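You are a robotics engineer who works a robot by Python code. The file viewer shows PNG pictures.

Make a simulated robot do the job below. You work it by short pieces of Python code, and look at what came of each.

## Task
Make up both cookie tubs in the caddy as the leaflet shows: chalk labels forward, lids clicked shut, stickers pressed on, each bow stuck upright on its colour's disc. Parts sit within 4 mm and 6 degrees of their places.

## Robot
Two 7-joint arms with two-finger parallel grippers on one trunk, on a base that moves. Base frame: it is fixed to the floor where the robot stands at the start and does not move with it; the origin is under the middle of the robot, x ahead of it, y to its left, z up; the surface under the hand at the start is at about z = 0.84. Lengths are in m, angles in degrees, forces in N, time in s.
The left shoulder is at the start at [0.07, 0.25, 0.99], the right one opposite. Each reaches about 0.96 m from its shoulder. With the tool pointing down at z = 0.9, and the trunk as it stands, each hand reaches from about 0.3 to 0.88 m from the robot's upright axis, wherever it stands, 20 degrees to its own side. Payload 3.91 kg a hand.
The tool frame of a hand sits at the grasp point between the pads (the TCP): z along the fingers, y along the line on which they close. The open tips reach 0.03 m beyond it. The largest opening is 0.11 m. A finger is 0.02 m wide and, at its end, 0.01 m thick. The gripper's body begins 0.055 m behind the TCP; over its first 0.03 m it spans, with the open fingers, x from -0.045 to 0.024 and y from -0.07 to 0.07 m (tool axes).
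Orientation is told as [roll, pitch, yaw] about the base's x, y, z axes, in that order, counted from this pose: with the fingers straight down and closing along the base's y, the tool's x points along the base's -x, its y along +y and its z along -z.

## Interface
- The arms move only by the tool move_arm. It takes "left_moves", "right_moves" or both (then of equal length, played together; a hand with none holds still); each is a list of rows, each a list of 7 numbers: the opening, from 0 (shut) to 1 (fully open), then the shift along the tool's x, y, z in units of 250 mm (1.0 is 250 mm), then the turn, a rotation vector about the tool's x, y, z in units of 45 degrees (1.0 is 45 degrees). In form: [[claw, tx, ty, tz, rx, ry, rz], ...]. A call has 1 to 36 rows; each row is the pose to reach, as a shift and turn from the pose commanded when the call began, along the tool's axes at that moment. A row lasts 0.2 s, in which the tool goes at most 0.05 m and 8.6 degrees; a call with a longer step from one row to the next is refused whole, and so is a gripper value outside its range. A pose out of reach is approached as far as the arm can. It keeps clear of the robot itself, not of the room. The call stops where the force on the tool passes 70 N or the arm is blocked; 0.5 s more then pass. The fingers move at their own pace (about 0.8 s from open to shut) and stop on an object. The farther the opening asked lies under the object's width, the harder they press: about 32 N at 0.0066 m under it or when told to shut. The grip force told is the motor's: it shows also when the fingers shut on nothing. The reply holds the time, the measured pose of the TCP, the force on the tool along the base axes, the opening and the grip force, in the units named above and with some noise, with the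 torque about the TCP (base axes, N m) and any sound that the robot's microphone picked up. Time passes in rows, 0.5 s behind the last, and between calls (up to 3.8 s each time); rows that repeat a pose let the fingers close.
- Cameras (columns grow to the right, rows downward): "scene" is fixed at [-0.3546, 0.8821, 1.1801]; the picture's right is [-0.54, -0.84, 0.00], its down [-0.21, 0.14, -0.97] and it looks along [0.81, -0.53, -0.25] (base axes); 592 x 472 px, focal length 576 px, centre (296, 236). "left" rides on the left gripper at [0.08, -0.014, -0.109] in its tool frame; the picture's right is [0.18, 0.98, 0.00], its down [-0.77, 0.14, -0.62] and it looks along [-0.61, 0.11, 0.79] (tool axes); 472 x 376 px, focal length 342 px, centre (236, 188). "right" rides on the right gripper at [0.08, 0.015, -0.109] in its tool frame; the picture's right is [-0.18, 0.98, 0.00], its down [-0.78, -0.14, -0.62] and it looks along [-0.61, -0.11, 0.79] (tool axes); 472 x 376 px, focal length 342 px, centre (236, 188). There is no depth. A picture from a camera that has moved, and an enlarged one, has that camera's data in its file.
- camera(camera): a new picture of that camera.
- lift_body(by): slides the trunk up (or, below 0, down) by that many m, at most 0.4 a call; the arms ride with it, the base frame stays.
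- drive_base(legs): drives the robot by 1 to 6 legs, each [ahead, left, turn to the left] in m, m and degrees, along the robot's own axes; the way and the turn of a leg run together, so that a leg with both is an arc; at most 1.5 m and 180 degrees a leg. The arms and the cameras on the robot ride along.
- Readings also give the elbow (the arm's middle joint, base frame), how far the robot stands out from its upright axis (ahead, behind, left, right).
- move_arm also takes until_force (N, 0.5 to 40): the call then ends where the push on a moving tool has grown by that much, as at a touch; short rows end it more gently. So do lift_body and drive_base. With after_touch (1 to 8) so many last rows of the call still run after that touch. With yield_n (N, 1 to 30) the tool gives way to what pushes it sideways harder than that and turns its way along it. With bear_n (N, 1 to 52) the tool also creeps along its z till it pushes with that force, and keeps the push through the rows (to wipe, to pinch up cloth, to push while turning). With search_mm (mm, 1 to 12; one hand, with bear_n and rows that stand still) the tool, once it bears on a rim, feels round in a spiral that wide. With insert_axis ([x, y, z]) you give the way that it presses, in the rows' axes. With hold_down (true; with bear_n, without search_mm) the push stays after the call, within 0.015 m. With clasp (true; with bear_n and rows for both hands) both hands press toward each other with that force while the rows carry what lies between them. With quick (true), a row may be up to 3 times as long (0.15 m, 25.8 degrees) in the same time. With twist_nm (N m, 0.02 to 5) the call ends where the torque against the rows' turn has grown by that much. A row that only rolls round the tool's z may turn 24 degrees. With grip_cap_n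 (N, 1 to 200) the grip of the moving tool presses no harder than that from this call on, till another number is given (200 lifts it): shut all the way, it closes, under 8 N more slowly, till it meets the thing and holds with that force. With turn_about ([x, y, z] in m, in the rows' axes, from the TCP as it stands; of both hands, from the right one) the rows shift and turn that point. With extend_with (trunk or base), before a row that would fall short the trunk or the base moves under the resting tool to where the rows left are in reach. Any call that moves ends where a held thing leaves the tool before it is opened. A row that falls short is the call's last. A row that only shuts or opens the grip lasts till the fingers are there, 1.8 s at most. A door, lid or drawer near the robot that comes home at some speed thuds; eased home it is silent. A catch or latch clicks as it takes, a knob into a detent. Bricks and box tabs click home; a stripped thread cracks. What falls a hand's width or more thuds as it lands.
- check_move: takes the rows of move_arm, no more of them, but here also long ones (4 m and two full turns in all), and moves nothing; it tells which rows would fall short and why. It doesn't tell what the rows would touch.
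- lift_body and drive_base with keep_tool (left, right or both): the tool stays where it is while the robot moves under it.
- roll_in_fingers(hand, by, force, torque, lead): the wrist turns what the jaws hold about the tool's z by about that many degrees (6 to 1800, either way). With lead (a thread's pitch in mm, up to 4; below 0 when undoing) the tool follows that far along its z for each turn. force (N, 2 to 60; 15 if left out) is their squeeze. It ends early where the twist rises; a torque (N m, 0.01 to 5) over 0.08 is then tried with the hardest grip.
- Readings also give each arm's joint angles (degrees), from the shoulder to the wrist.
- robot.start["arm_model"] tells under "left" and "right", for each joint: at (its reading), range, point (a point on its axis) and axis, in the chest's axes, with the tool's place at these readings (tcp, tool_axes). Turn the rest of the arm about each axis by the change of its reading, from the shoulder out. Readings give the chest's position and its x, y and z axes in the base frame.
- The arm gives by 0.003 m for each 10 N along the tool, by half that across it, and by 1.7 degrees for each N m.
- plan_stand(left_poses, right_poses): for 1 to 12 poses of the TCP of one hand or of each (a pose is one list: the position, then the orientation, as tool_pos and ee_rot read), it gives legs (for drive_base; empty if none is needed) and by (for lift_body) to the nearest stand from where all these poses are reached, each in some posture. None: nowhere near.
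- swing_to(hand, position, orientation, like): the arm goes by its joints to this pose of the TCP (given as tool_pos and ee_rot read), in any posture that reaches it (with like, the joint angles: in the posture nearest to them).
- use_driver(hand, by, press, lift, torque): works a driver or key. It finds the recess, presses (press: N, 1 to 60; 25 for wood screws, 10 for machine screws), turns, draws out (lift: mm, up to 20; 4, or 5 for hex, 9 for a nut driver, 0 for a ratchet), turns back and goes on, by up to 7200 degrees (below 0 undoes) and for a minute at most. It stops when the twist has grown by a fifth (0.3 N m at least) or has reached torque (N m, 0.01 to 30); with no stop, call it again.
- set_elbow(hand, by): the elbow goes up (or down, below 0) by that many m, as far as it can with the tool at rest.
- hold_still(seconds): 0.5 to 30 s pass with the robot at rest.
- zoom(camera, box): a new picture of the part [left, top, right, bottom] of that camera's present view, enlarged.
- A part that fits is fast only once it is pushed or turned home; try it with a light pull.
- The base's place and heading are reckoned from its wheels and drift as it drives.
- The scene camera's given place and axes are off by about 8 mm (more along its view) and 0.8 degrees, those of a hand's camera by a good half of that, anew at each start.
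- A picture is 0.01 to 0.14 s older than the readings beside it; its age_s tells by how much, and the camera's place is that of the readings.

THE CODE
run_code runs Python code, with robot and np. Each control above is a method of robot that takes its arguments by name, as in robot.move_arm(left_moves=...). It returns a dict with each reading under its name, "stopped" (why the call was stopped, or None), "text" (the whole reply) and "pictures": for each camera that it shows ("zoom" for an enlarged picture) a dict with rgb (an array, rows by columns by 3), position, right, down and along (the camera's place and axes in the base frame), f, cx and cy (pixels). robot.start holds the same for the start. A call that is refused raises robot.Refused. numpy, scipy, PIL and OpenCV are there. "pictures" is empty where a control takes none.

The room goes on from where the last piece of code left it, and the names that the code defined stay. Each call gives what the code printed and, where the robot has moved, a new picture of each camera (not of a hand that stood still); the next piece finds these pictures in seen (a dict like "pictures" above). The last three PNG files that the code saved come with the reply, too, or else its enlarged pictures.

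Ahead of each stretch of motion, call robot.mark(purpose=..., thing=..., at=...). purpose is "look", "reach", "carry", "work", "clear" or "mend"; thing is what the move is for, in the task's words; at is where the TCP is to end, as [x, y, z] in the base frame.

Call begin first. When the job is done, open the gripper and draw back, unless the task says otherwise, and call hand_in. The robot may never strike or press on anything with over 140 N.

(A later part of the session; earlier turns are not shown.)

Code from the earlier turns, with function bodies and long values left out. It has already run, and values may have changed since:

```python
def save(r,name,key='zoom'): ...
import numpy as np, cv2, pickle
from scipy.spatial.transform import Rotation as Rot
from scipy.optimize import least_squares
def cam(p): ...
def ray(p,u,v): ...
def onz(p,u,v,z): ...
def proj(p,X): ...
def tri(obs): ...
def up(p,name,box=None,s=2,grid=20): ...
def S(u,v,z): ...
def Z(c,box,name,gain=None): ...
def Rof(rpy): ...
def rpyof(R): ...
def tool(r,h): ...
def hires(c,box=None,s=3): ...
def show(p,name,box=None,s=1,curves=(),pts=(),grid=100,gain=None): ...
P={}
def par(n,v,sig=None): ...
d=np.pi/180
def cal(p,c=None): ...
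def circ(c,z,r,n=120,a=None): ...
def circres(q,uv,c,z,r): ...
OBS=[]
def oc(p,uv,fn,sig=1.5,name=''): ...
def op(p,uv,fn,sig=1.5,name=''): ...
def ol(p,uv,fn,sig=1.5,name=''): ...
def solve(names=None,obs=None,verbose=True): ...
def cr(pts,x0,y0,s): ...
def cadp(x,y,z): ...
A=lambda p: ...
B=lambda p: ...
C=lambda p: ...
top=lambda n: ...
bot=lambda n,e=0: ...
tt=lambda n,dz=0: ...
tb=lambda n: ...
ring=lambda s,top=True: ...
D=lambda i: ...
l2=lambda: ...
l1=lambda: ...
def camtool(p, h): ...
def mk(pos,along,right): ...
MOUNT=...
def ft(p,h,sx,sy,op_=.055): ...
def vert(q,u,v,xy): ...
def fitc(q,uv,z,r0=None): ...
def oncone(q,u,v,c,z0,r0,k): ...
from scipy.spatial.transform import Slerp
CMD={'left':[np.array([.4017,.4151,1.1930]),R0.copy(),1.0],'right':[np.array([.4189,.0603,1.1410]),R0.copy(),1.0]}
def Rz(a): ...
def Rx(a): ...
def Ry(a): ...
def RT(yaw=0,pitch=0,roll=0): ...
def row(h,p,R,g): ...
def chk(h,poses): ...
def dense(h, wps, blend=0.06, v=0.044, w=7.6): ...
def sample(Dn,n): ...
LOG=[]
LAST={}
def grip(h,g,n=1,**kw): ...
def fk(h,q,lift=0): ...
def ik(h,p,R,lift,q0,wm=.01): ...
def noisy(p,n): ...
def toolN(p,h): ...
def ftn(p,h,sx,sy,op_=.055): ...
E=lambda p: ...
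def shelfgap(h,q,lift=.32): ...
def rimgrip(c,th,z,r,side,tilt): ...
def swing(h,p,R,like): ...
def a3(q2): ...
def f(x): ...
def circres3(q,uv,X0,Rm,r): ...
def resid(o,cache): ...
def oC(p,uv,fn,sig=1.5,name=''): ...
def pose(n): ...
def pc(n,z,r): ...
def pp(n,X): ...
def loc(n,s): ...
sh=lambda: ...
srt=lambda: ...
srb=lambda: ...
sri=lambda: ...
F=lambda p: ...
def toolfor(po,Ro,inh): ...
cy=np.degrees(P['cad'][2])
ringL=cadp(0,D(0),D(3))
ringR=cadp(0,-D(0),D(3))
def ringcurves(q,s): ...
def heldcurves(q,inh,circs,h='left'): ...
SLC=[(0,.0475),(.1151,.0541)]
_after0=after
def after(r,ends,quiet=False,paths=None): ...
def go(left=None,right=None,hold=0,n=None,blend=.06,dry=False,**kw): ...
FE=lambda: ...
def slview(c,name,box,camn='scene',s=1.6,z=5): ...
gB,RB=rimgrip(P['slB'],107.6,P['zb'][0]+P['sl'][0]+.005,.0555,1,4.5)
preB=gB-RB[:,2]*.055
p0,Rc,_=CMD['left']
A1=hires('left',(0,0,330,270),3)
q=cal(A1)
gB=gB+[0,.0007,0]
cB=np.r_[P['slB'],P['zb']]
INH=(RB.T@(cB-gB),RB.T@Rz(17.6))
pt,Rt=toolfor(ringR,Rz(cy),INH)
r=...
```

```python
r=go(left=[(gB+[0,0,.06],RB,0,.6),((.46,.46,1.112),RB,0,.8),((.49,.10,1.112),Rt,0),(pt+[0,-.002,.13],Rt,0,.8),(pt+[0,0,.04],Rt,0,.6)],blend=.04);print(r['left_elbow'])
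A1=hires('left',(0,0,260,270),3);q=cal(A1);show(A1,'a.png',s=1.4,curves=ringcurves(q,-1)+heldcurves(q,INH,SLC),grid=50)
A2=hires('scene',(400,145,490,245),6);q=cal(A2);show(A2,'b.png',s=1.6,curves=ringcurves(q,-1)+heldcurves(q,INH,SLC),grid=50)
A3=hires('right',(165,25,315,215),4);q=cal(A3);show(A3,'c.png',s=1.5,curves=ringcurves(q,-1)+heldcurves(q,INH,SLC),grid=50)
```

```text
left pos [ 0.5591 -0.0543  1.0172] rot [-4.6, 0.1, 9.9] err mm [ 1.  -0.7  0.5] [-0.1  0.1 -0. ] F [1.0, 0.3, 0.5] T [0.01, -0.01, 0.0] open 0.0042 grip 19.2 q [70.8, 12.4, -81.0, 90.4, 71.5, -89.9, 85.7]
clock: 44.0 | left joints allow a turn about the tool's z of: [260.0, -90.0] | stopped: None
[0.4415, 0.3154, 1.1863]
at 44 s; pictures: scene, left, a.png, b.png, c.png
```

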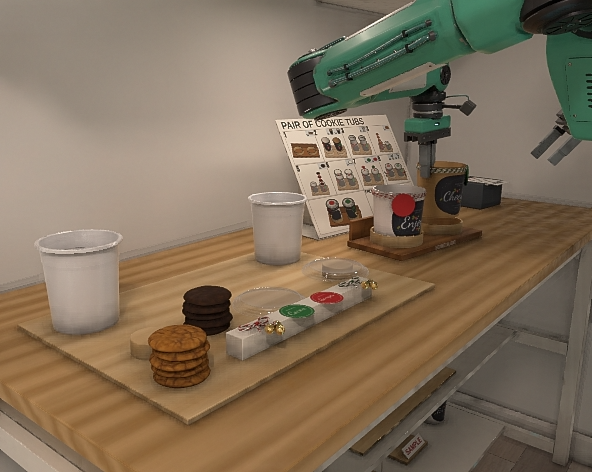

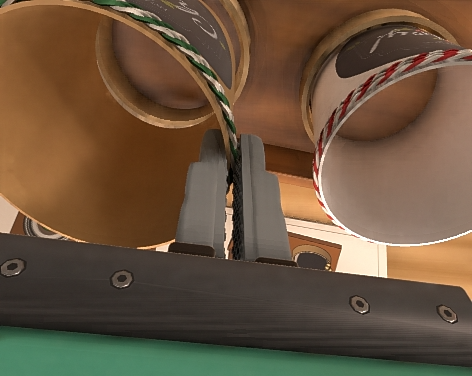

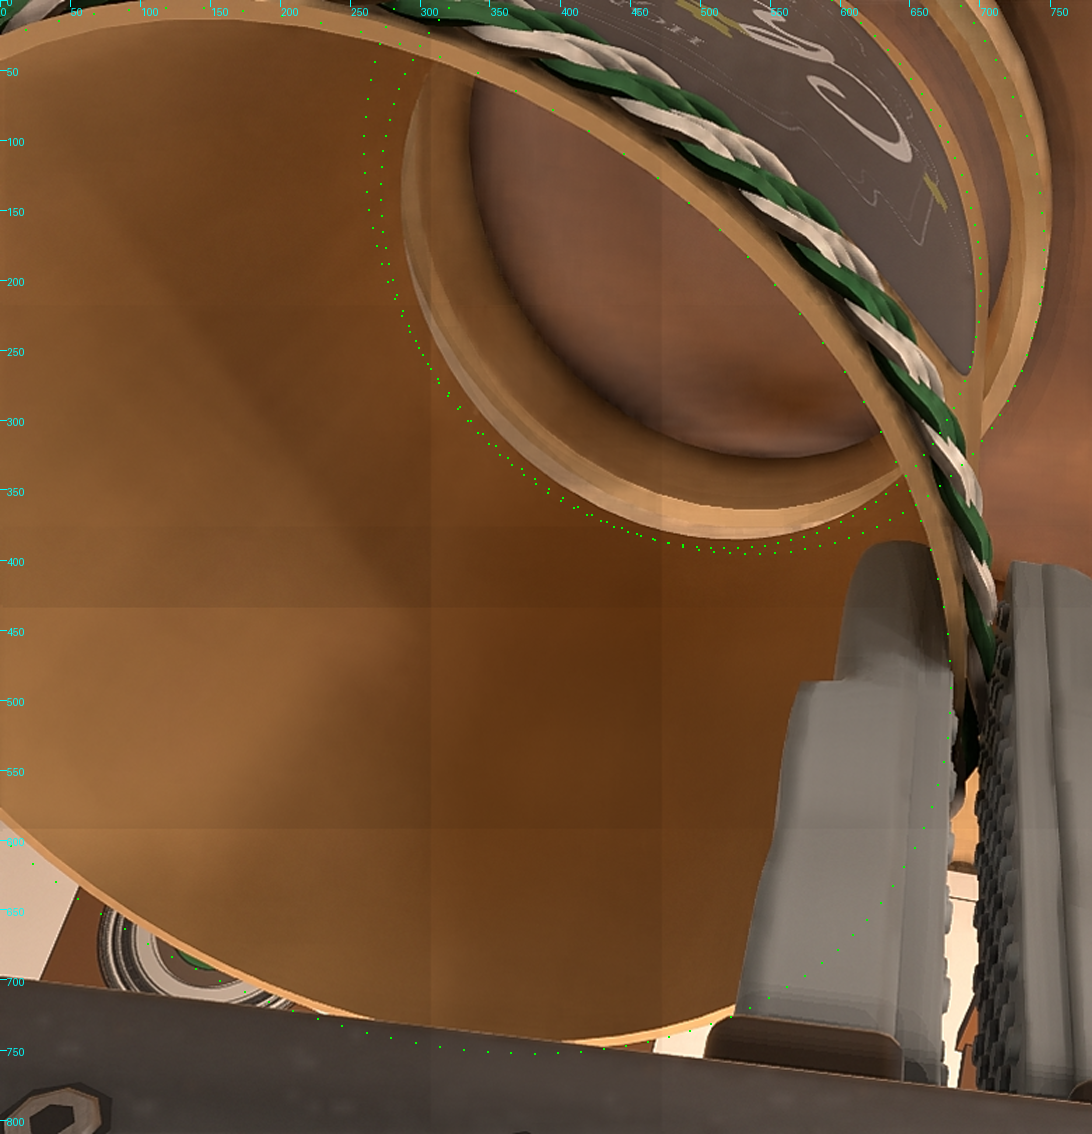

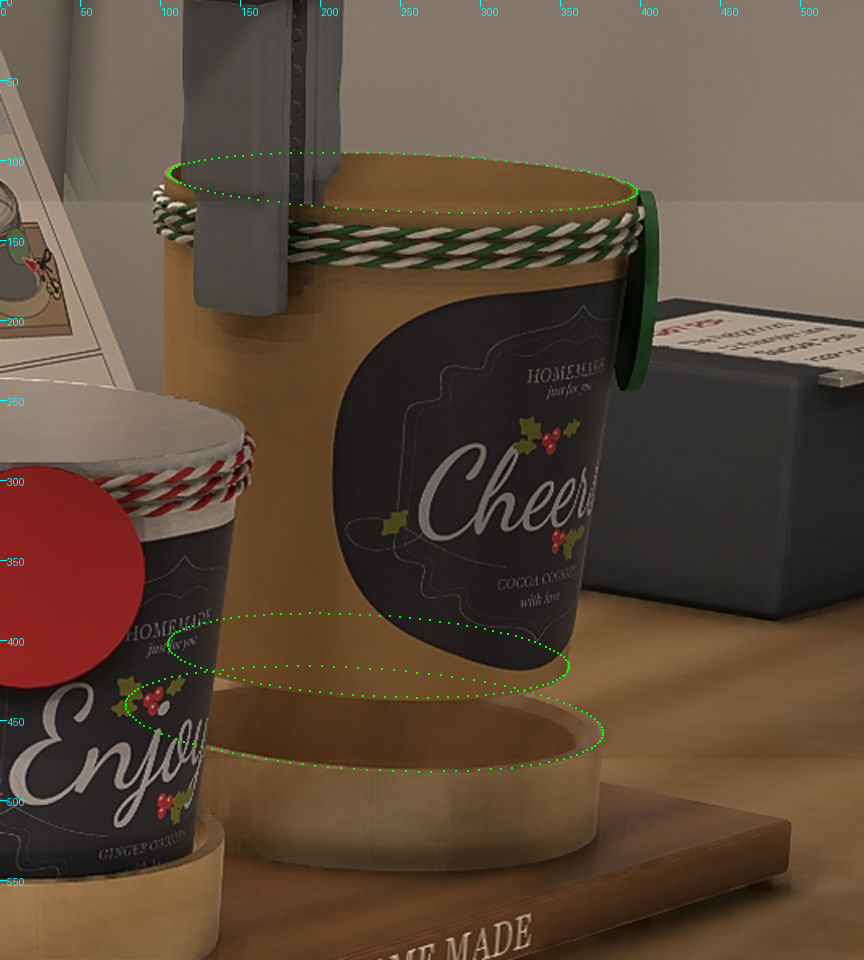

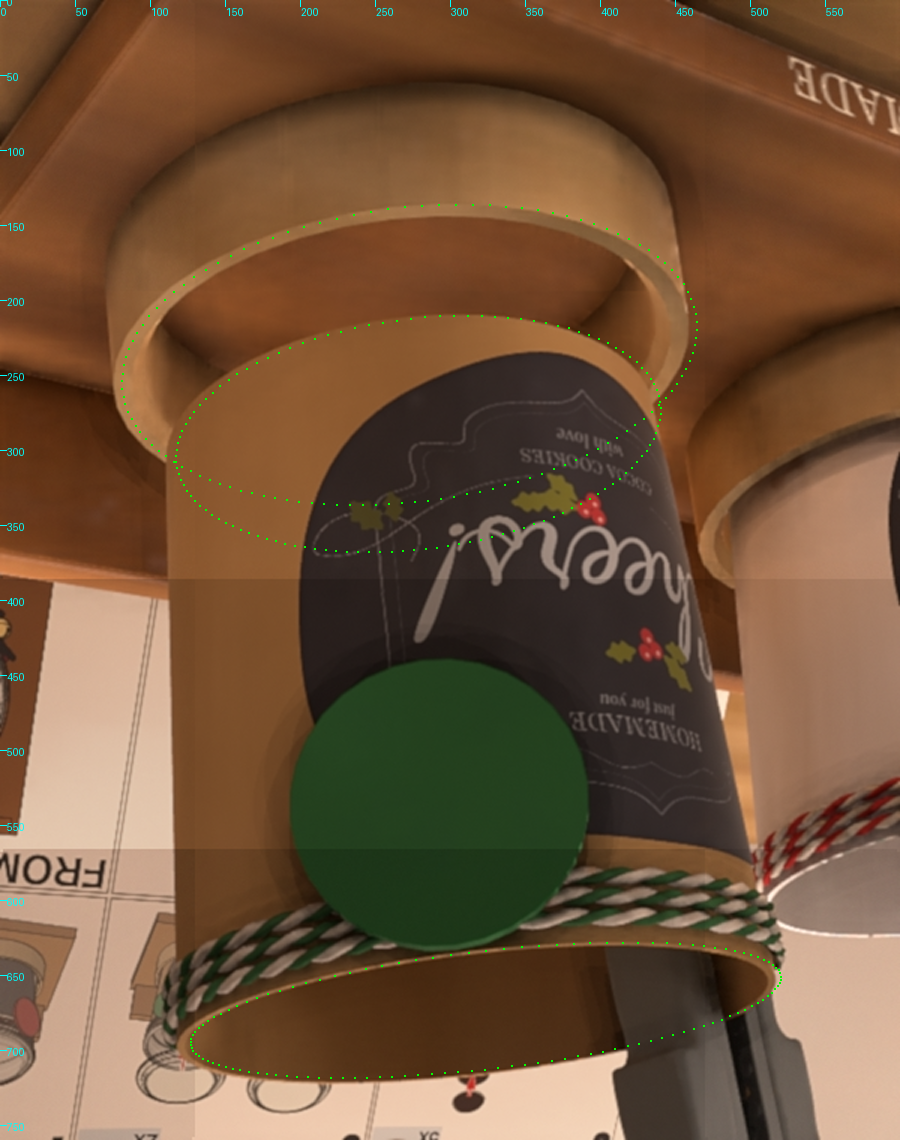

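```python
n0=len(OBS);noisy(A1,'B1');noisy(A3,'B3');par('hB',[*(ringR+[0,0,.04]),0,0,cy*d])
G=lambda p:np.array(p)/1.4
oC(A1,G([(200,9),(450,53),(620,137),(800,290),(900,415),(100,898),(300,1007),(600,1043),(700,1023)]),pc('hB',sh,srt),2.5,'bt');oC(A1,G([(402,180),(450,380),(600,507),(740,539),(850,505)]),pc('hB',0,sri),1.5,'bbi')
oC(A1,G([(860,15),(950,130),(987,260)]),pc('hB',0,srb),2,'bbo');oc(A1,G([(1051,200),(1020,50),(1020,380)]),ring(-1),2,'rRl')
op(A2,E([(551,439),(558,541),(395,522),(538,641),(584,306)]),lambda:pose('hB')[0]+FE()@pose('hB')[1].T,1.5,'bf')
op(A3,F([(649,646),(591,508),(582,391),(661,814)]),lambda:pose('hB')[0]+FE()[[0,1,3,4]]@pose('hB')[1].T,2,'bf3')
oC(A3,F([(183,1040),(350,1080),(776,975),(620,942),(400,962),(600,1045)]),pc('hB',sh,srt),2,'bt3');oC(A3,F([(168,440),(300,337),(460,315),(600,352)]),pc('hB',0,srb),2,'bb3')
oc(A3,F([(113,380),(280,235),(460,204),(620,240),(689,325)]),ring(-1),2,'rR33')
oC(A2,E([(167,174),(637,192),(400,154),(450,213)]),pc('hB',sh,srt),1.5,'bts')
solve(['hB','_B1','_B3']);print(np.degrees(P['hB'][3:]),P['_B1'],P['_B3'],ringR)
```

```text
hB [ 0.5683 -0.1095  0.8965 -0.0057 -0.001   0.115 ] +- [0.0003 0.0003 0.0002 0.0027 0.0022 0.0075]
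big: [('slW', 'left', np.float64(4.5)), ('slBb', 'left', np.float64(3.5)), ('tubBb', 'left', np.float64(5.7)), ('rL', 'right', np.float64(3.2)), ('lid2', 'left', np.float64(6.0)), ('rL3', 'right', np.float64(4.1)), ('slB3', 'left', np.float64(5.1)), ('slBb3', 'left', np.float64(6.7)), ('tubA3', 'left', np.float64(6.1)), ('rRl', 'left', np.float64(10.2))] rms 0.8335970005830133
[-0.3287 -0.057   6.5889] [ 0.0007 -0.0011  0.0009 -0.0003 -0.0014 -0.0003] [-0.0006  0.0005  0.0002  0.0008  0.0005  0.0015] [ 0.5676 -0.109   0.8566]
at 44 s; pictures: none, as the robot has not moved
```

```python
def inhand(h,to,Ro): t,R=CMD[h][:2];return R.T@(to-t),R.T@Ro
INH=inhand('left',*pose('hB'));pt,Rt=toolfor(ringR,Rz(cy),INH);print(pt,rpyof(Rt))
r=go(left=[(pt+[0,0,.028],Rt,0,.25),(pt+[0,0,-.004],Rt,0,.2)],until_force=3)
A2=slview(ringR,'a.png',(395,160,485,245),z=6,s=1.6);A3=slview(ringR,'b.png',(170,30,300,170),'right',z=5,s=1.4)
```

```text
[ 0.5545 -0.0545  0.9771] [-4.1686  0.0379 13.2144]
left pos [ 0.5543 -0.0546  0.98  ] rot [-4.0, -0.2, 13.1] err mm [0. 0. 0.] [0. 0. 0.] F [0.5, 0.3, -0.6] T [0.04, -0.09, 0.02] open 0.0042 grip 19.3 q [68.5, 12.0, -83.5, 89.5, 68.6, -87.3, 89.1]
clock: 46.6 | left joints allow a turn about the tool's z of: [260.0, -100.0] | stopped in row 8 (left hand): the force on the tool changed by as much as was asked; the commanded pose now lies on the row's line, as far along as the tool got | stopped: stopped in row 8 (left hand): the force on the tool changed by as much as was asked; the commanded pose now lies on the row's line, as far along as the tool got
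cmd now left [ 0.5545 -0.0545  0.98  ] off line 0.0002
at 47 s; pictures: scene, left, a.png, b.png
```

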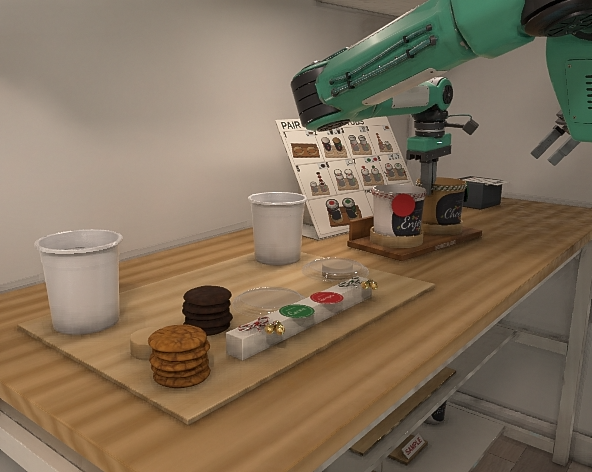

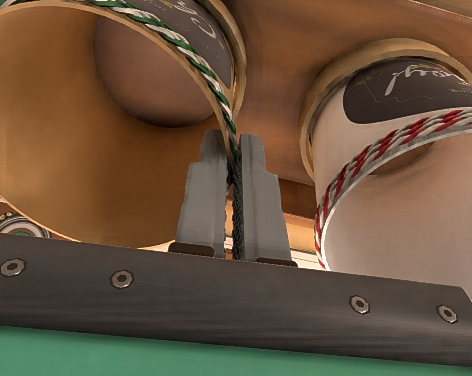

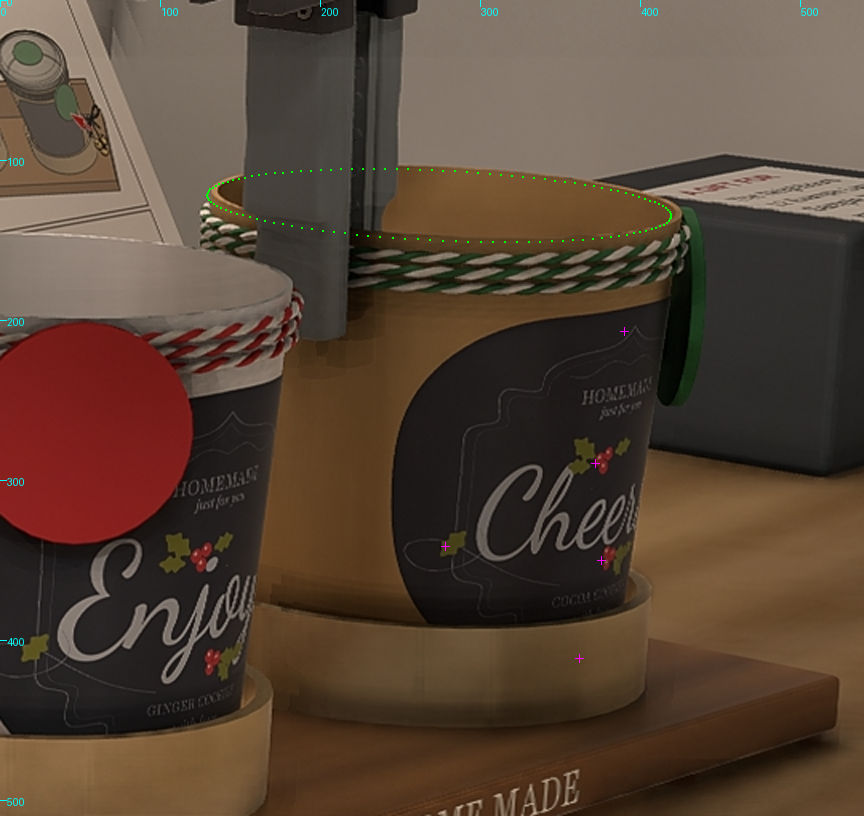

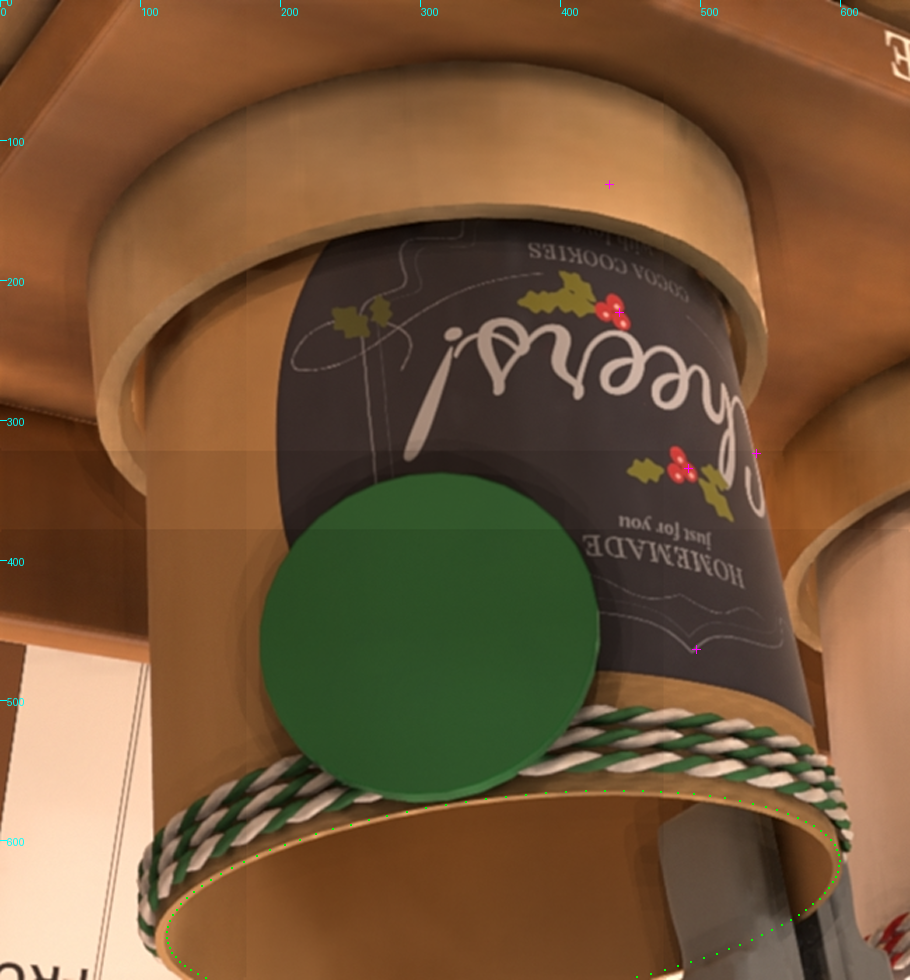

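```python
robot.mark(purpose='clear',thing='brown Cheers sleeve',at=list(CMD['left'][0]+[0,0,.06]))
grip('left',.16)
gT,RTb=rimgrip(P['tubB'],100,P['zb'][0]+P['tub'][0]+.018,.0552+.001,1,3.0);preT=gT-RTb[:,2]*.045
robot.mark(purpose='reach',thing='first tub',at=list(gT))
p0,Rc,_=CMD['left']
r=go(left=[(p0-Rc[:,2]*.08,Rc,.16,.7),(preT+[0,-.02,.025],RTb,.16),(preT,RTb,.16,.6)],blend=.035);print(r['left_elbow'])
TBC=lambda c,zb_:[circ(c,zb_+P['tub'][0]-.002,P['tub'][1]),circ(c,zb_+P['tub'][0],.0525),circ(c,zb_+.002,.045)]
A1=hires('left',(0,0,300,270),3);q=cal(A1);show(A1,'a.png',s=1.3,curves=[proj(q,x) for x in TBC(P['tubB'],P['zb'][0])],grid=50)
A2=hires('scene',(360,165,490,265),5);q=cal(A2);show(A2,'b.png',s=1.6,curves=[proj(q,circ(c,c[2]+.1151,.0541)) for c in (ringL,ringR)],pts=np.r_[proj(q,ringL+FE()@Rz(cy).T),proj(q,ringR+FE()@Rz(cy).T)])
```

```text
left pos [ 0.5537 -0.0557  0.9784] rot [-4.3, 0.2, 13.2] err mm [-0.8 -1.2 -1.6] [-0.2  0.1 -0. ] F [0.6, 1.3, 0.1] T [0.02, 0.0, 0.01] open 0.0171 grip 0.1 q [68.4, 12.2, -83.3, 89.5, 68.9, -87.1, 88.9]
clock: 47.3 | left joints allow a turn about the tool's z of: [260.0, -100.0] | stopped: None
left pos [0.5739 0.3769 1.0334] rot [-2.7, 0.0, 9.9] err mm [ 0.7  0.6 -1.8] [ 0.3  0.1 -0.1] F [0.1, -0.7, 0.6] T [0.03, -0.02, 0.0] open 0.0171 grip 0.0 q [68.4, 62.0, -74.2, 100.6, 81.4, -86.2, 47.2]
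clock: 51.3 | left joints allow a turn about the tool's z of: [220.0, -120.0] | stopped: None
[0.2626, 0.592, 1.2388]
at 51 s; pictures: scene, left, a.png, b.png
```

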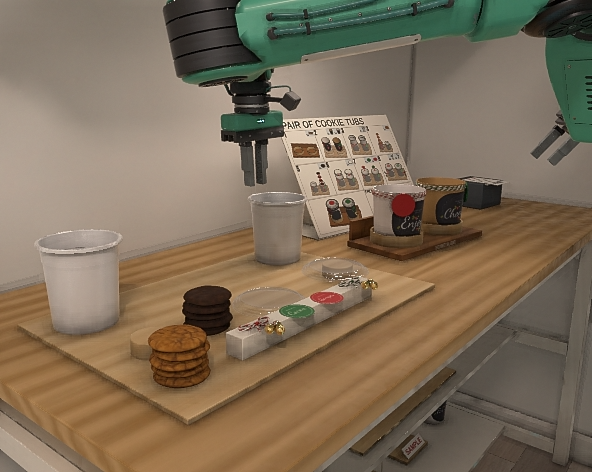

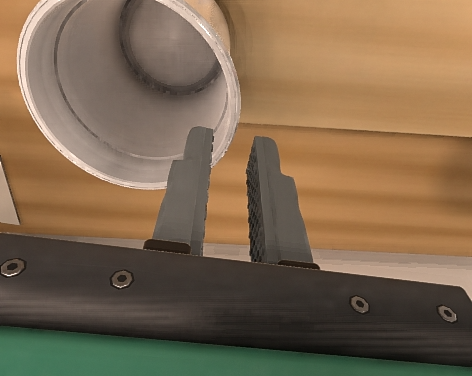

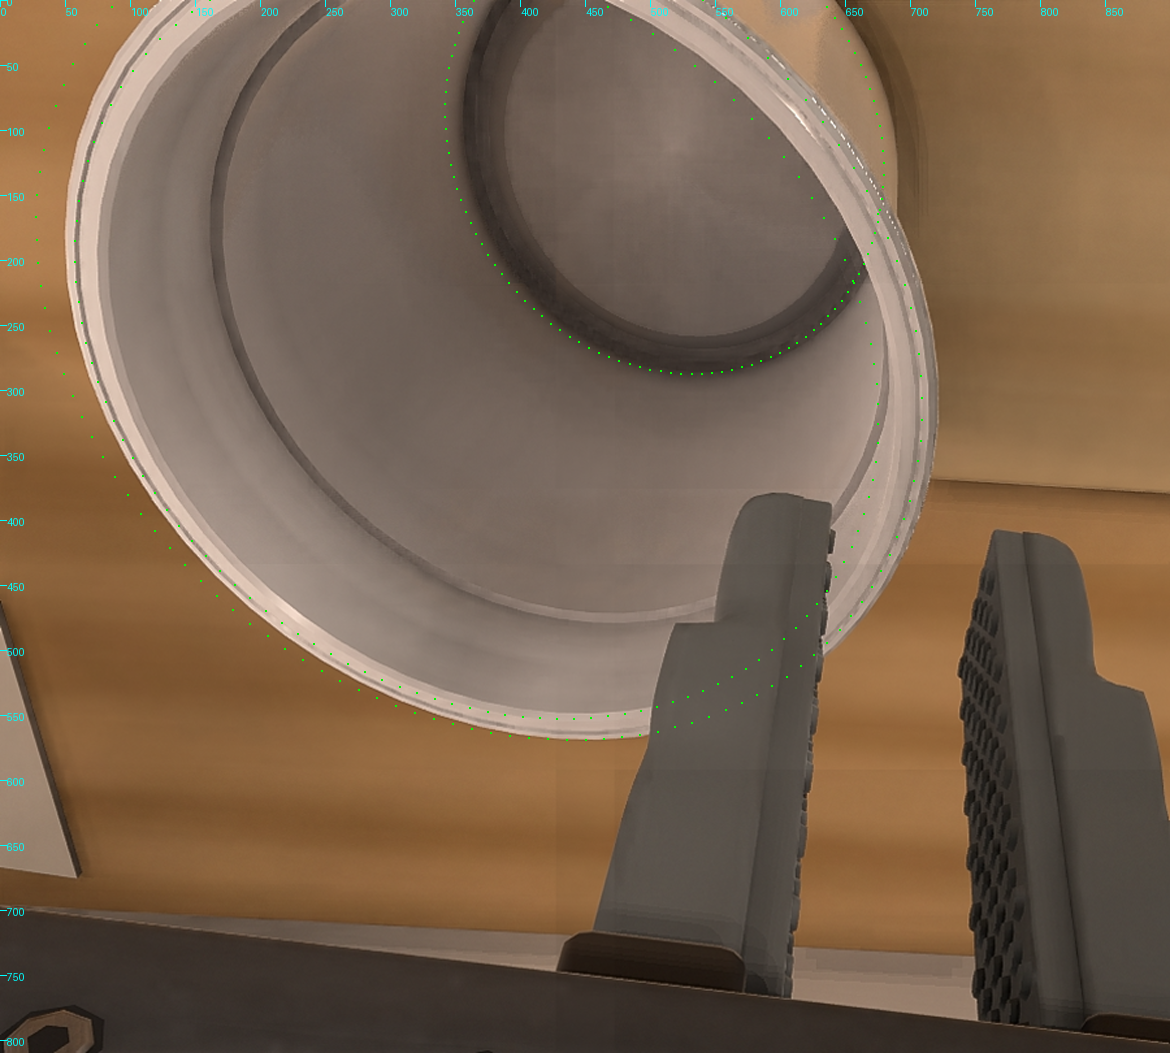

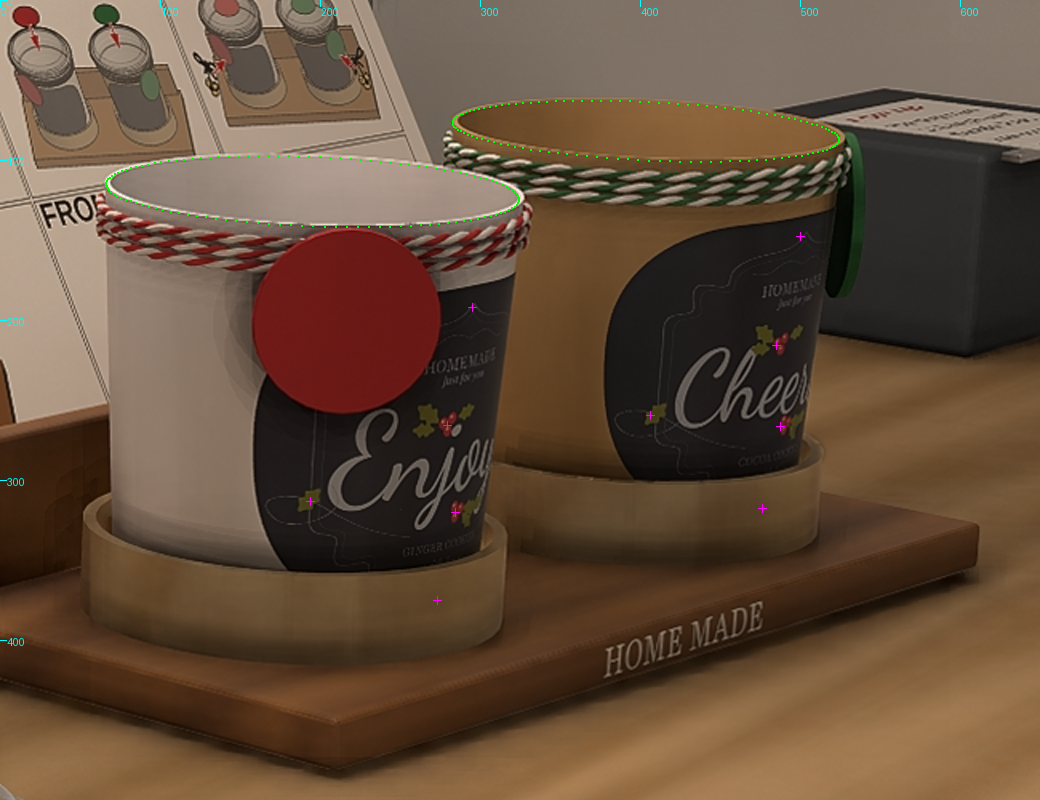

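```python
K=lambda p:np.array(p)/1.3
q=cal(A1);zr=P['zb'][0]+P['tub'][0]
uv=K([(66,240),(100,50),(130,450),(300,645),(580,739),(800,672),(938,390),(880,185),(760,35)])
for z in (-.002,-.004,-.006): print('outer',z,fitc(q,uv,zr+z))
def fitz(q,uv,c,z0,r0):
    s=least_squares(lambda x:circres(q,np.array(uv,float),c,x[0],x[1]),[z0,r0]);return s.x,np.abs(s.fun).max()
c=fitc(q,uv,zr-.004)[0]
for n,u,z0,r0 in [('inner',[(108,250),(135,110),(170,435),(330,622),(570,713),(700,697),(889,370),(850,240),(720,70)],zr,.052),('stepU',[(210,225),(270,45),(300,465),(450,585),(610,622),(700,612)],zr-.02,.05),('stepL',[(223,225),(300,450),(610,613),(882,370)],zr-.02,.05),('groove',[(463,130),(520,300),(700,376),(830,325)],zr-.12,.045),('floor',[(504,130),(560,275),(700,335),(810,295)],zr-.12,.04)]:
    x,e=fitz(q,K(u),c,z0,r0);print(n,x[0]-zr,x[1],e)
print(P['tubB'],camtool(A1,'left')[0]-CMD['left'][0])
```

```text
outer -0.002 (array([0.582 , 0.321 , 0.0575]), np.float64(5.230813370031099))
outer -0.004 (array([0.583 , 0.3206, 0.0582]), np.float64(5.230813370832006))
outer -0.006 (array([0.5841, 0.3202, 0.0589]), np.float64(5.230813370356903))
inner -0.003648719004011758 0.05219189476989599 10.643838684615842
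stepU -0.025391426701857678 0.049851580937246544 3.4290886374059926
stepL -0.027671042977374993 0.04912808227193765 2.8216219114065826
groove -0.11512167975186427 0.04285809728612772 5.1961976198241455
floor -0.1264113472535836 0.03759086760515054 3.2768628730082408
[0.5833 0.3187] [-0.001   0.0004 -0.0034]
at 51 s; pictures: none, as the robot has not moved
```

```python
cT=np.array([.5835,.3204,P['zb'][0]])
gT,RTb=rimgrip(cT,100,P['zb'][0]+P['tub'][0]+.018,.0552+.0009,1,3.0)
go(left=[(gT,RTb,.16,.5)]);grip('left',0)
q=Z('scene',(225,160,335,275),'a.png')
```

```text
left pos [0.5736 0.375  0.9861] rot [-3.0, 0.0, 9.9] err mm [-0.2 -0.6 -4.1] [ 0.   0.  -0.1] F [-0.1, -0.3, -0.1] T [-0.02, 0.02, 0.0] open 0.0171 grip 0.1 q [64.8, 60.9, -75.9, 98.7, 78.7, -81.6, 46.7]
clock: 52.5 | left joints allow a turn about the tool's z of: [220.0, -120.0] | stopped: None
left pos [0.5741 0.3761 0.9891] rot [-3.0, 0.1, 9.9] err mm [ 0.3  0.5 -1.1] [-0.   0.1 -0.1] F [0.0, 0.0, -0.7] T [-0.04, -0.01, -0.02] open 0.0085 grip 21.7 q [64.9, 60.9, -75.8, 98.6, 78.9, -81.7, 46.5]
clock: 53.3 | left joints allow a turn about the tool's z of: [220.0, -120.0] | stopped: None
at 53 s; pictures: scene, left, a.png
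```

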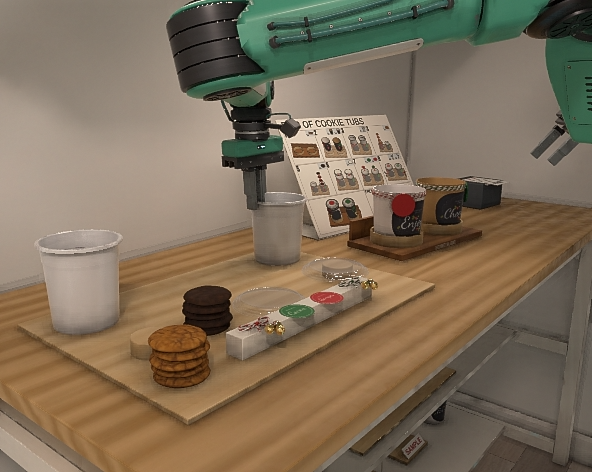

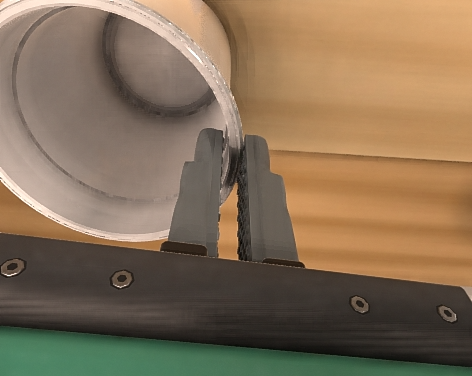

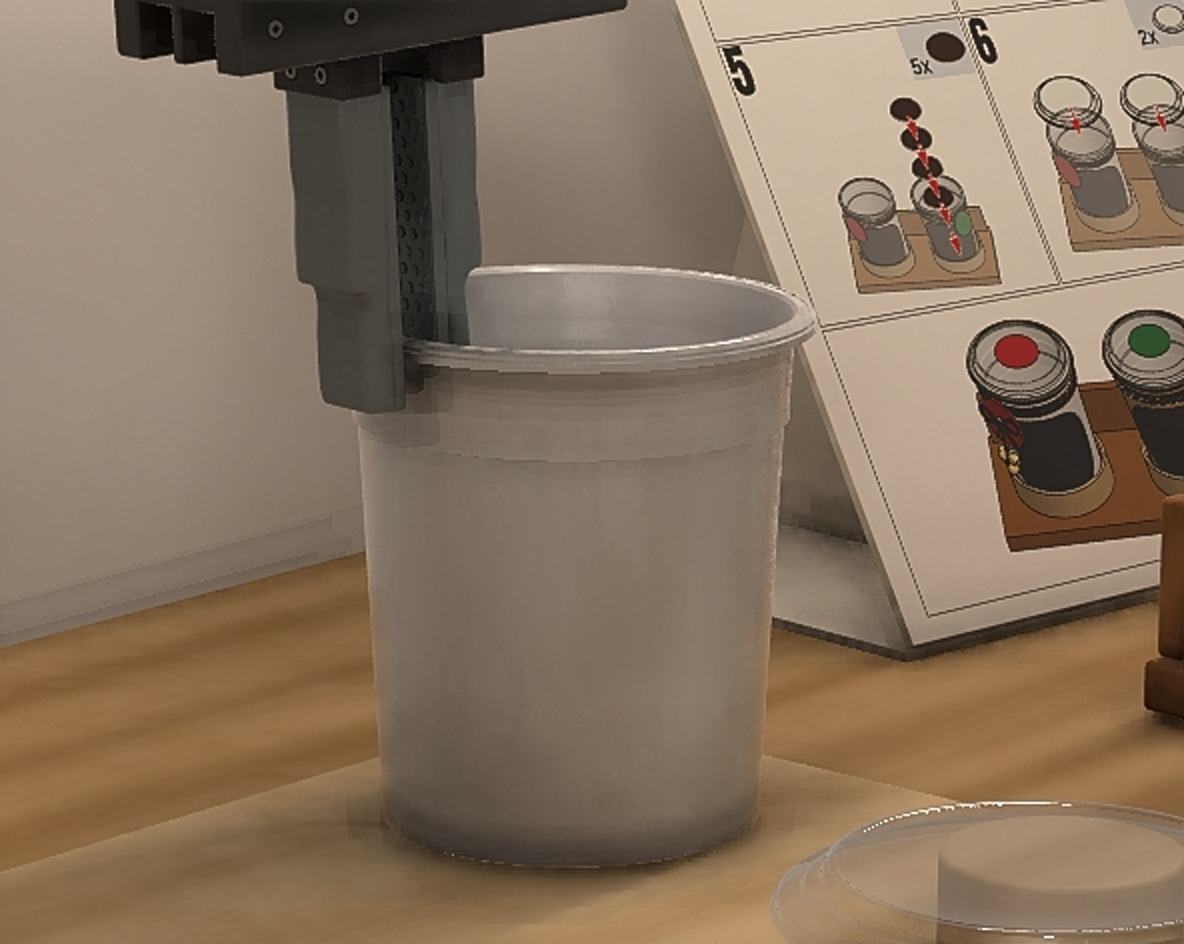

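```python
INH=(RTb.T@(cT-gT),RTb.T@Rz(10));sR=ringR+[-.0008,-.0006,0];sL=ringL.copy()
pt,Rt=toolfor(sR,Rz(10),INH);print(pt)
robot.mark(purpose='carry',thing='first tub',at=list(pt))
r=go(left=[(gT+[0,0,.05],RTb,0,.6),((.48,.27,1.09),Rt,0,.8),((.455,.15,1.126),Rt,0),((.50,-.03,1.126),Rt,0,.8),(pt+[0,0,.127],Rt,0,.6)],blend=.04);print(r['left_elbow'])
TC=[(.001,.0459),(.121,.0582)]
slc=lambda q,c:[proj(q,circ(c,c[2]+.1151,.0541))]
A1=hires('left',(0,0,290,270),3);q=cal(A1);show(A1,'a.png',s=1.3,curves=slc(q,sR)+heldcurves(q,INH,TC),grid=50)
A2=hires('scene',(400,105,490,205),6);q=cal(A2);show(A2,'b.png',s=1.6,curves=slc(q,sR)+heldcurves(q,INH,TC),grid=50)
A3=hires('right',(175,120,345,250),4);q=cal(A3);show(A3,'c.png',s=1.5,curves=slc(q,sR)+heldcurves(q,INH,TC),grid=50)
```

```text
[ 0.557  -0.0543  0.9977]
left pos [ 0.5575 -0.0549  1.122 ] rot [-2.8, 0.1, 9.9] err mm [ 0.5 -0.6 -2.7] [ 0.2  0.1 -0.1] F [0.2, 0.9, 0.4] T [0.01, 0.03, -0.01] open 0.0084 grip 21.2 q [80.5, 11.5, -77.6, 92.2, 81.0, -97.8, 88.7]
clock: 58.0 | left joints allow a turn about the tool's z of: [260.0, -90.0] | stopped: None
[0.4619, 0.3124, 1.2483]
at 58 s; pictures: scene, left, a.png, b.png, c.png
```

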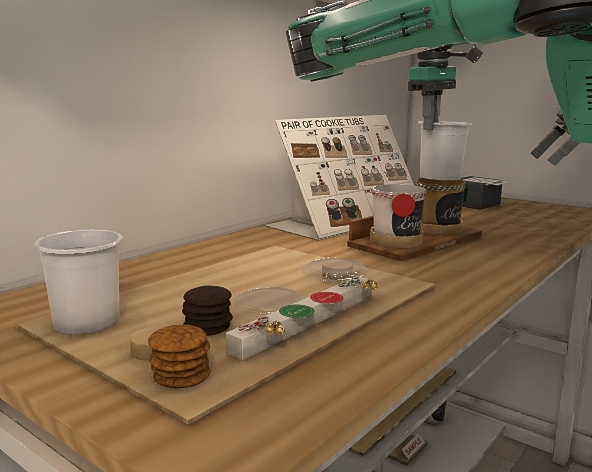

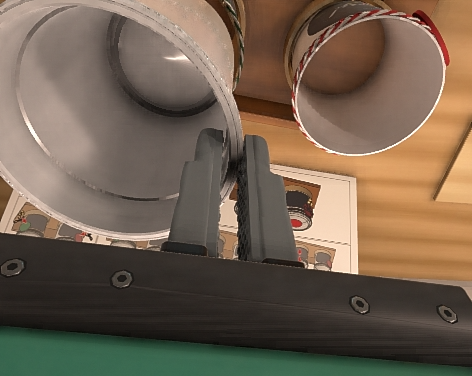

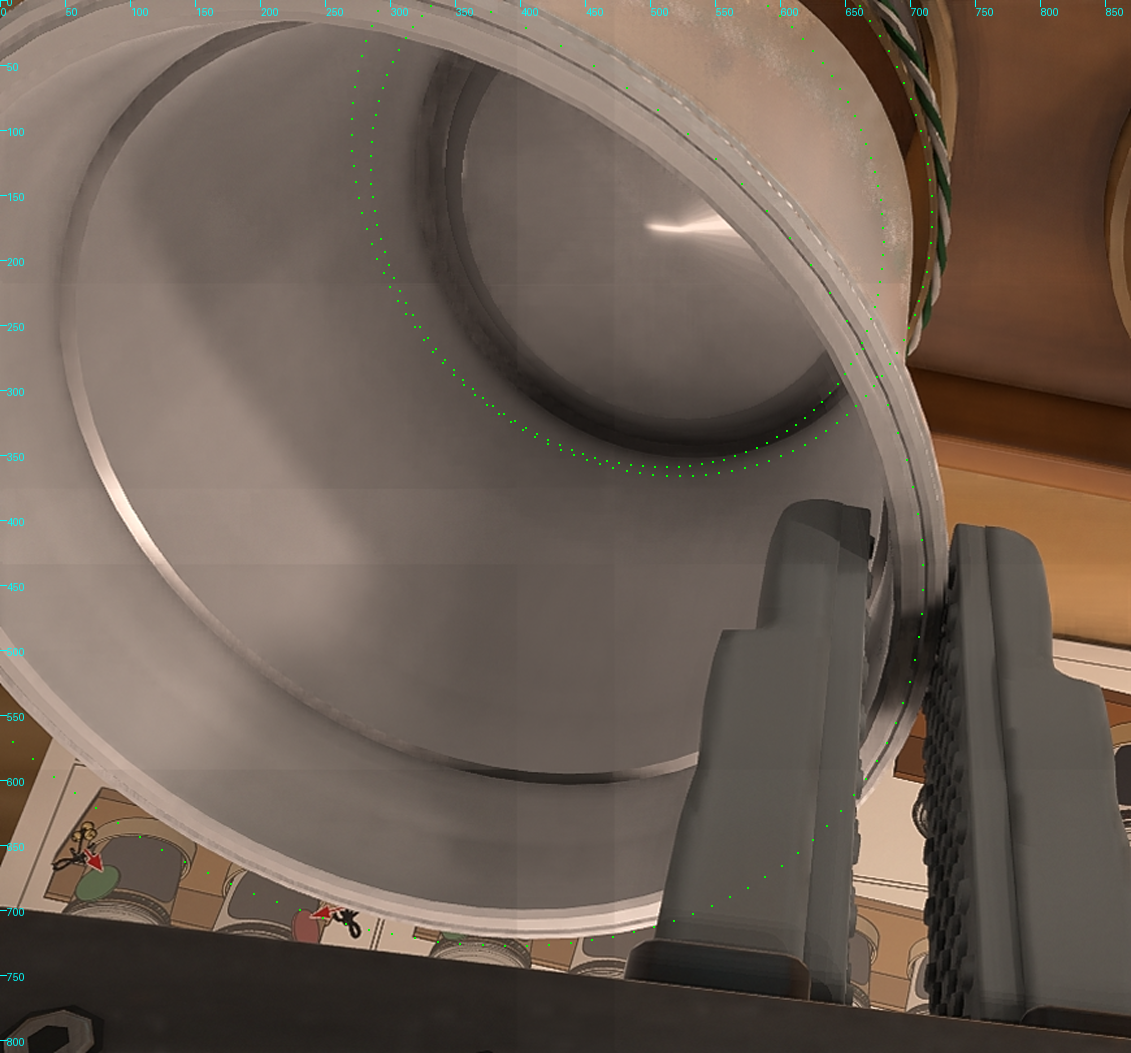

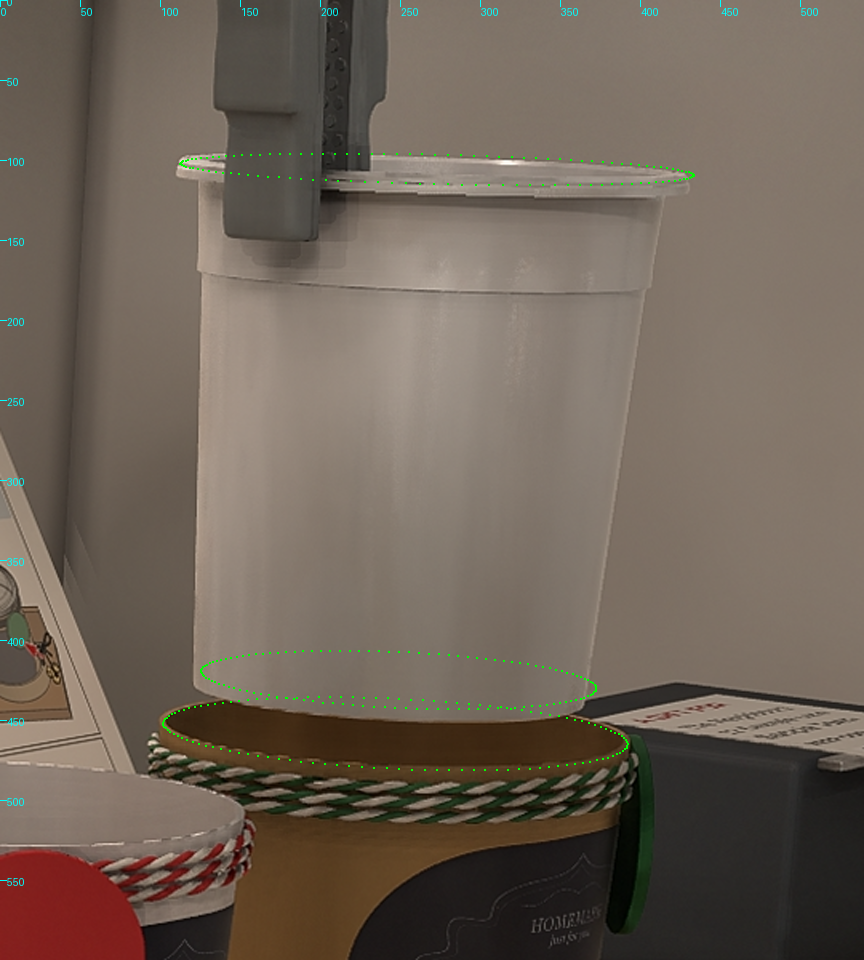

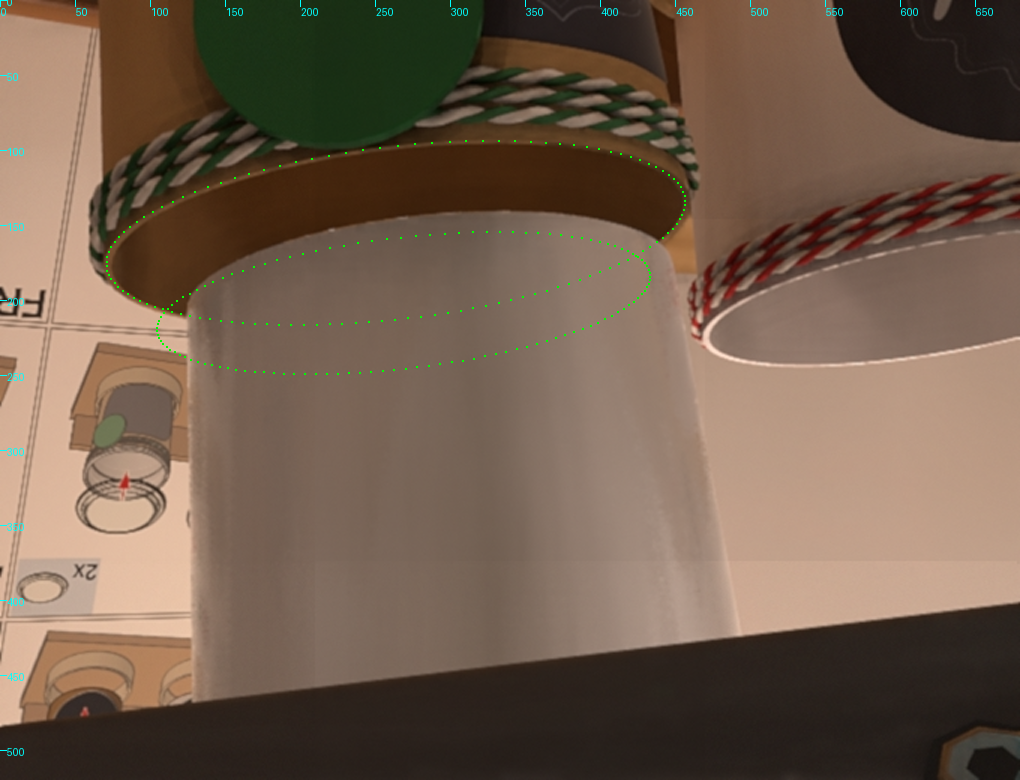

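```python
print(np.round(np.array([e for h,e,er in LOG if h=='left'])*1000,1)[-14:])
CMD['left'][0]=CMD['left'][0]+[0,0,-.002]
VAR={'left':np.ones(3)*.3,'right':np.ones(3)*.6}
_after1=after
def after(r,ends,quiet=False,paths=None):
    r=_after1(r,ends,quiet,paths)
    for h in ends:
        if r['stopped']: VAR[h]=VAR[h]+(.8*np.abs(paths[h][-1][0]-paths[h][0][0])/max(np.linalg.norm(paths[h][-1][0]-paths[h][0][0]),1e-6) if paths and "row's line" in r['stopped'] else .8);continue
        if np.linalg.norm(r[h+'_force'])>2.5: continue
        e=tool(r,h)[0]-CMD[h][0]
        if np.abs(e).max()>.005: print('LARGE POSE ERROR');continue
        VAR[h]=VAR[h]+.01;k=VAR[h]/(VAR[h]+np.array([.6,.6,1.3]));CMD[h][0]=CMD[h][0]+k*e;VAR[h]=VAR[h]*(1-k)
    return r
def fixpic(p,h):
    # camera pose from the tracked hand pose instead of one noisy reading
    t,R=CMD[h][:2];m=MOUNT[h];q=dict(p);Rc=m[1]@R.T;q.update(position=t+R@m[0],right=Rc[0],down=Rc[1],along=Rc[2],cam=h);q.pop('id',None);return q
def quick(names,obs): solve(names,obs)
def obsC(p,uv,fn,sig=1.5,name=''): return ('C',p,np.array(uv,float).reshape(-1,2),fn,sig,name)
def obsP(p,uv,fn,sig=1.5,name=''): return ('p',p,np.array(uv,float).reshape(-1,2),fn,sig,name)
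def edge(n,p,z0,r0,z1,r1,side):
    # silhouette line of a cone
    def f():
        t,R=pose(n);a=R[:,2];v=t-np.array(cal(p)['position']);v-=a*(a@v);dist=np.linalg.norm(v);v/=dist;s=np.cross(v,a)*side;k=(r0+r1)/2/dist;s=s*np.sqrt(1-k*k)-v*k
        return [t+a*z0+s*r0,t+a*z1+s*r1]
    return f
def obsL(p,uv,fn,sig=1.5,name=''): return ('l',p,np.array(uv,float).reshape(-1,2),fn,sig,name)
A1f=fixpic(A1,'left');noisy(A3,'T3');noisy(A1f,'T1')
par('hT',[*(sR+[0,0,.125]),0,0,0],[.02,.02,.02,.1,.1,1e-4]);par('tw',[.0459,.0512],[.001,.001]);par('sR',sR[:2],.002)
tw=lambda p,s:(lambda:edge('hT',p,.003,P['tw'][0],.1,P['tw'][1],s)())
O=[obsL(A2,E([(194,670),(201,290)]),tw(A2,-1),1.2,'e1'),obsL(A2,E([(587,690),(644,300)]),tw(A2,1),1.2,'e2'),obsC(A2,E([(177,172),(690,189)]),pc('hT',.1195,.0582),1.2,'rim'),obsC(A2,E([(300,712),(430,722),(540,718)]),pc('hT',.0005,.0455),1.2,'bot'),
obsC(A2,E([(330,287),(500,293),(600,291)]),pc('hT',.1,.0515),1.5,'step'),
obsL(A3,F([(187,330),(193,690)]),tw(A3,1),2,'e3'),obsL(A3,F([(676,275),(740,630)]),tw(A3,-1),2,'e4'),obsC(A3,F([(330,230),(490,210),(600,220)]),pc('hT',.0005,.0455),2,'bot3'),
obsC(A1f,K([(0,680),(200,838),(400,918),(560,937),(945,560),(906,368),(760,148),(600,30)]),pc('hT',.12,.0582),3,'rim1'),obsC(A1f,K([(830,40),(895,140),(912,230)]),pc('hT',.002,.0459),2,'bot1'),
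('c',A1f,K([(880,20),(925,120),(931,230)]),lambda:(P['sR'],sR[2]+.1151,.0541),2,'sl1'),('c',A3,F([(105,265),(686,200),(490,141),(250,174)]),lambda:(P['sR'],sR[2]+.1151,.0541),2,'sl3'),('c',A2,E([(161,721),(629,744),(440,770)]),lambda:(P['sR'],sR[2]+.1151,.0541),1.2,'sl2')]
solve(['hT','tw','sR','_T1','_T3'],O);print(np.degrees(P['hT'][3:]),P['_T1'],P['_T3'],sR)
```

```text
[[-0.3  0.  -0.1]
 [ 1.2  0.1 -0.6]
 [ 0.   0.   0. ]
 [ 0.7 -0.6  1.7]
 [-0.  -1.4  0.4]
 [ 0.3 -1.3  0.8]
 [ 0.5 -1.2  0.9]
 [ 1.  -0.7  0.5]
 [ 0.   0.   0. ]
 [-0.8 -1.2 -1.6]
 [ 0.7  0.6 -1.8]
 [-0.2 -0.6 -4.1]
 [ 0.3  0.5 -1.1]
 [ 0.5 -0.6 -2.7]]
hT [ 0.566  -0.1054  0.9812  0.0183 -0.0015  0.    ] +- [0.0005 0.0006 0.0002 0.0037 0.0034 0.0001]
tw [0.0456 0.0507] +- [0.0003 0.0003]
sR [ 0.5672 -0.1098] +- [0.0005 0.0006]
big: [('rim', 'scene', np.float64(2.5)), ('step', 'scene', np.float64(3.2))] rms 0.9592563397978805
[ 1.0506 -0.0855  0.    ] [-0.0002  0.0006 -0.0029  0.0002  0.0005  0.0002] [ 0.0005 -0.0003  0.0003  0.0005 -0.0003 -0.0011] [ 0.5668 -0.1096  0.8566]
at 58 s; pictures: none, as the robot has not moved
```

```python
sR[:2]=P['sR'];INH=inhand('left',*pose('hT'));pt,Rt=toolfor(sR,np.eye(3),INH);print(pt,rpyof(Rt))
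go(left=[(pt+[0,0,.105],Rt,0,.4),(pt+[0,0,.022],Rt,0,.6)])
r=go(left=[(pt+[0,0,-.004],Rt,0,.2)],until_force=3)
A2=hires('scene',(400,150,490,245),6);q=cal(A2);show(A2,'b.png',s=1.6,curves=slc(q,sR)+[proj(q,circ(sR,sR[2]+.121,.0582))],pts=proj(q,sR+FE()@Rz(cy).T),grid=50)
A3=hires('right',(170,100,305,200),5);q=cal(A3);show(A3,'c.png',s=1.5,curves=slc(q,sR)+[proj(q,circ(sR,sR[2]+.121,.0582))],grid=50)
```

```text
[ 0.5584 -0.0562  0.9971] [-4.0198  0.2666  9.9968]
left pos [ 0.5591 -0.0574  1.0212] rot [-3.6, 0.1, 9.9] err mm [ 0.7 -1.2  2.1] [ 0.4 -0.1 -0.1] F [0.4, -0.4, -0.6] T [-0.03, 0.01, 0.0] open 0.0084 grip 21.2 q [72.6, 11.8, -82.6, 89.9, 73.1, -89.7, 86.4]
clock: 59.9 | left joints allow a turn about the tool's z of: [260.0, -100.0] | stopped: None
left pos [ 0.5586 -0.0557  1.0018] rot [-3.6, 0.1, 9.9] err mm [0. 0. 0.] [0. 0. 0.] F [-0.3, 0.1, -1.1] T [0.01, -0.02, 0.02] open 0.0084 grip 20.8 q [71.1, 11.8, -83.3, 89.3, 71.7, -88.5, 85.9]
clock: 61.5 | left joints allow a turn about the tool's z of: [260.0, -90.0] | stopped in row 4 (left hand): the force on the tool changed by as much as was asked; the commanded pose now lies on the row's line, as far along as the tool got | stopped: stopped in row 4 (left hand): the force on the tool changed by as much as was asked; the commanded pose now lies on the row's line, as far along as the tool got
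cmd now left [ 0.5585 -0.0563  1.0018] off line 0.0006
at 61 s; pictures: scene, left, b.png, c.png
```

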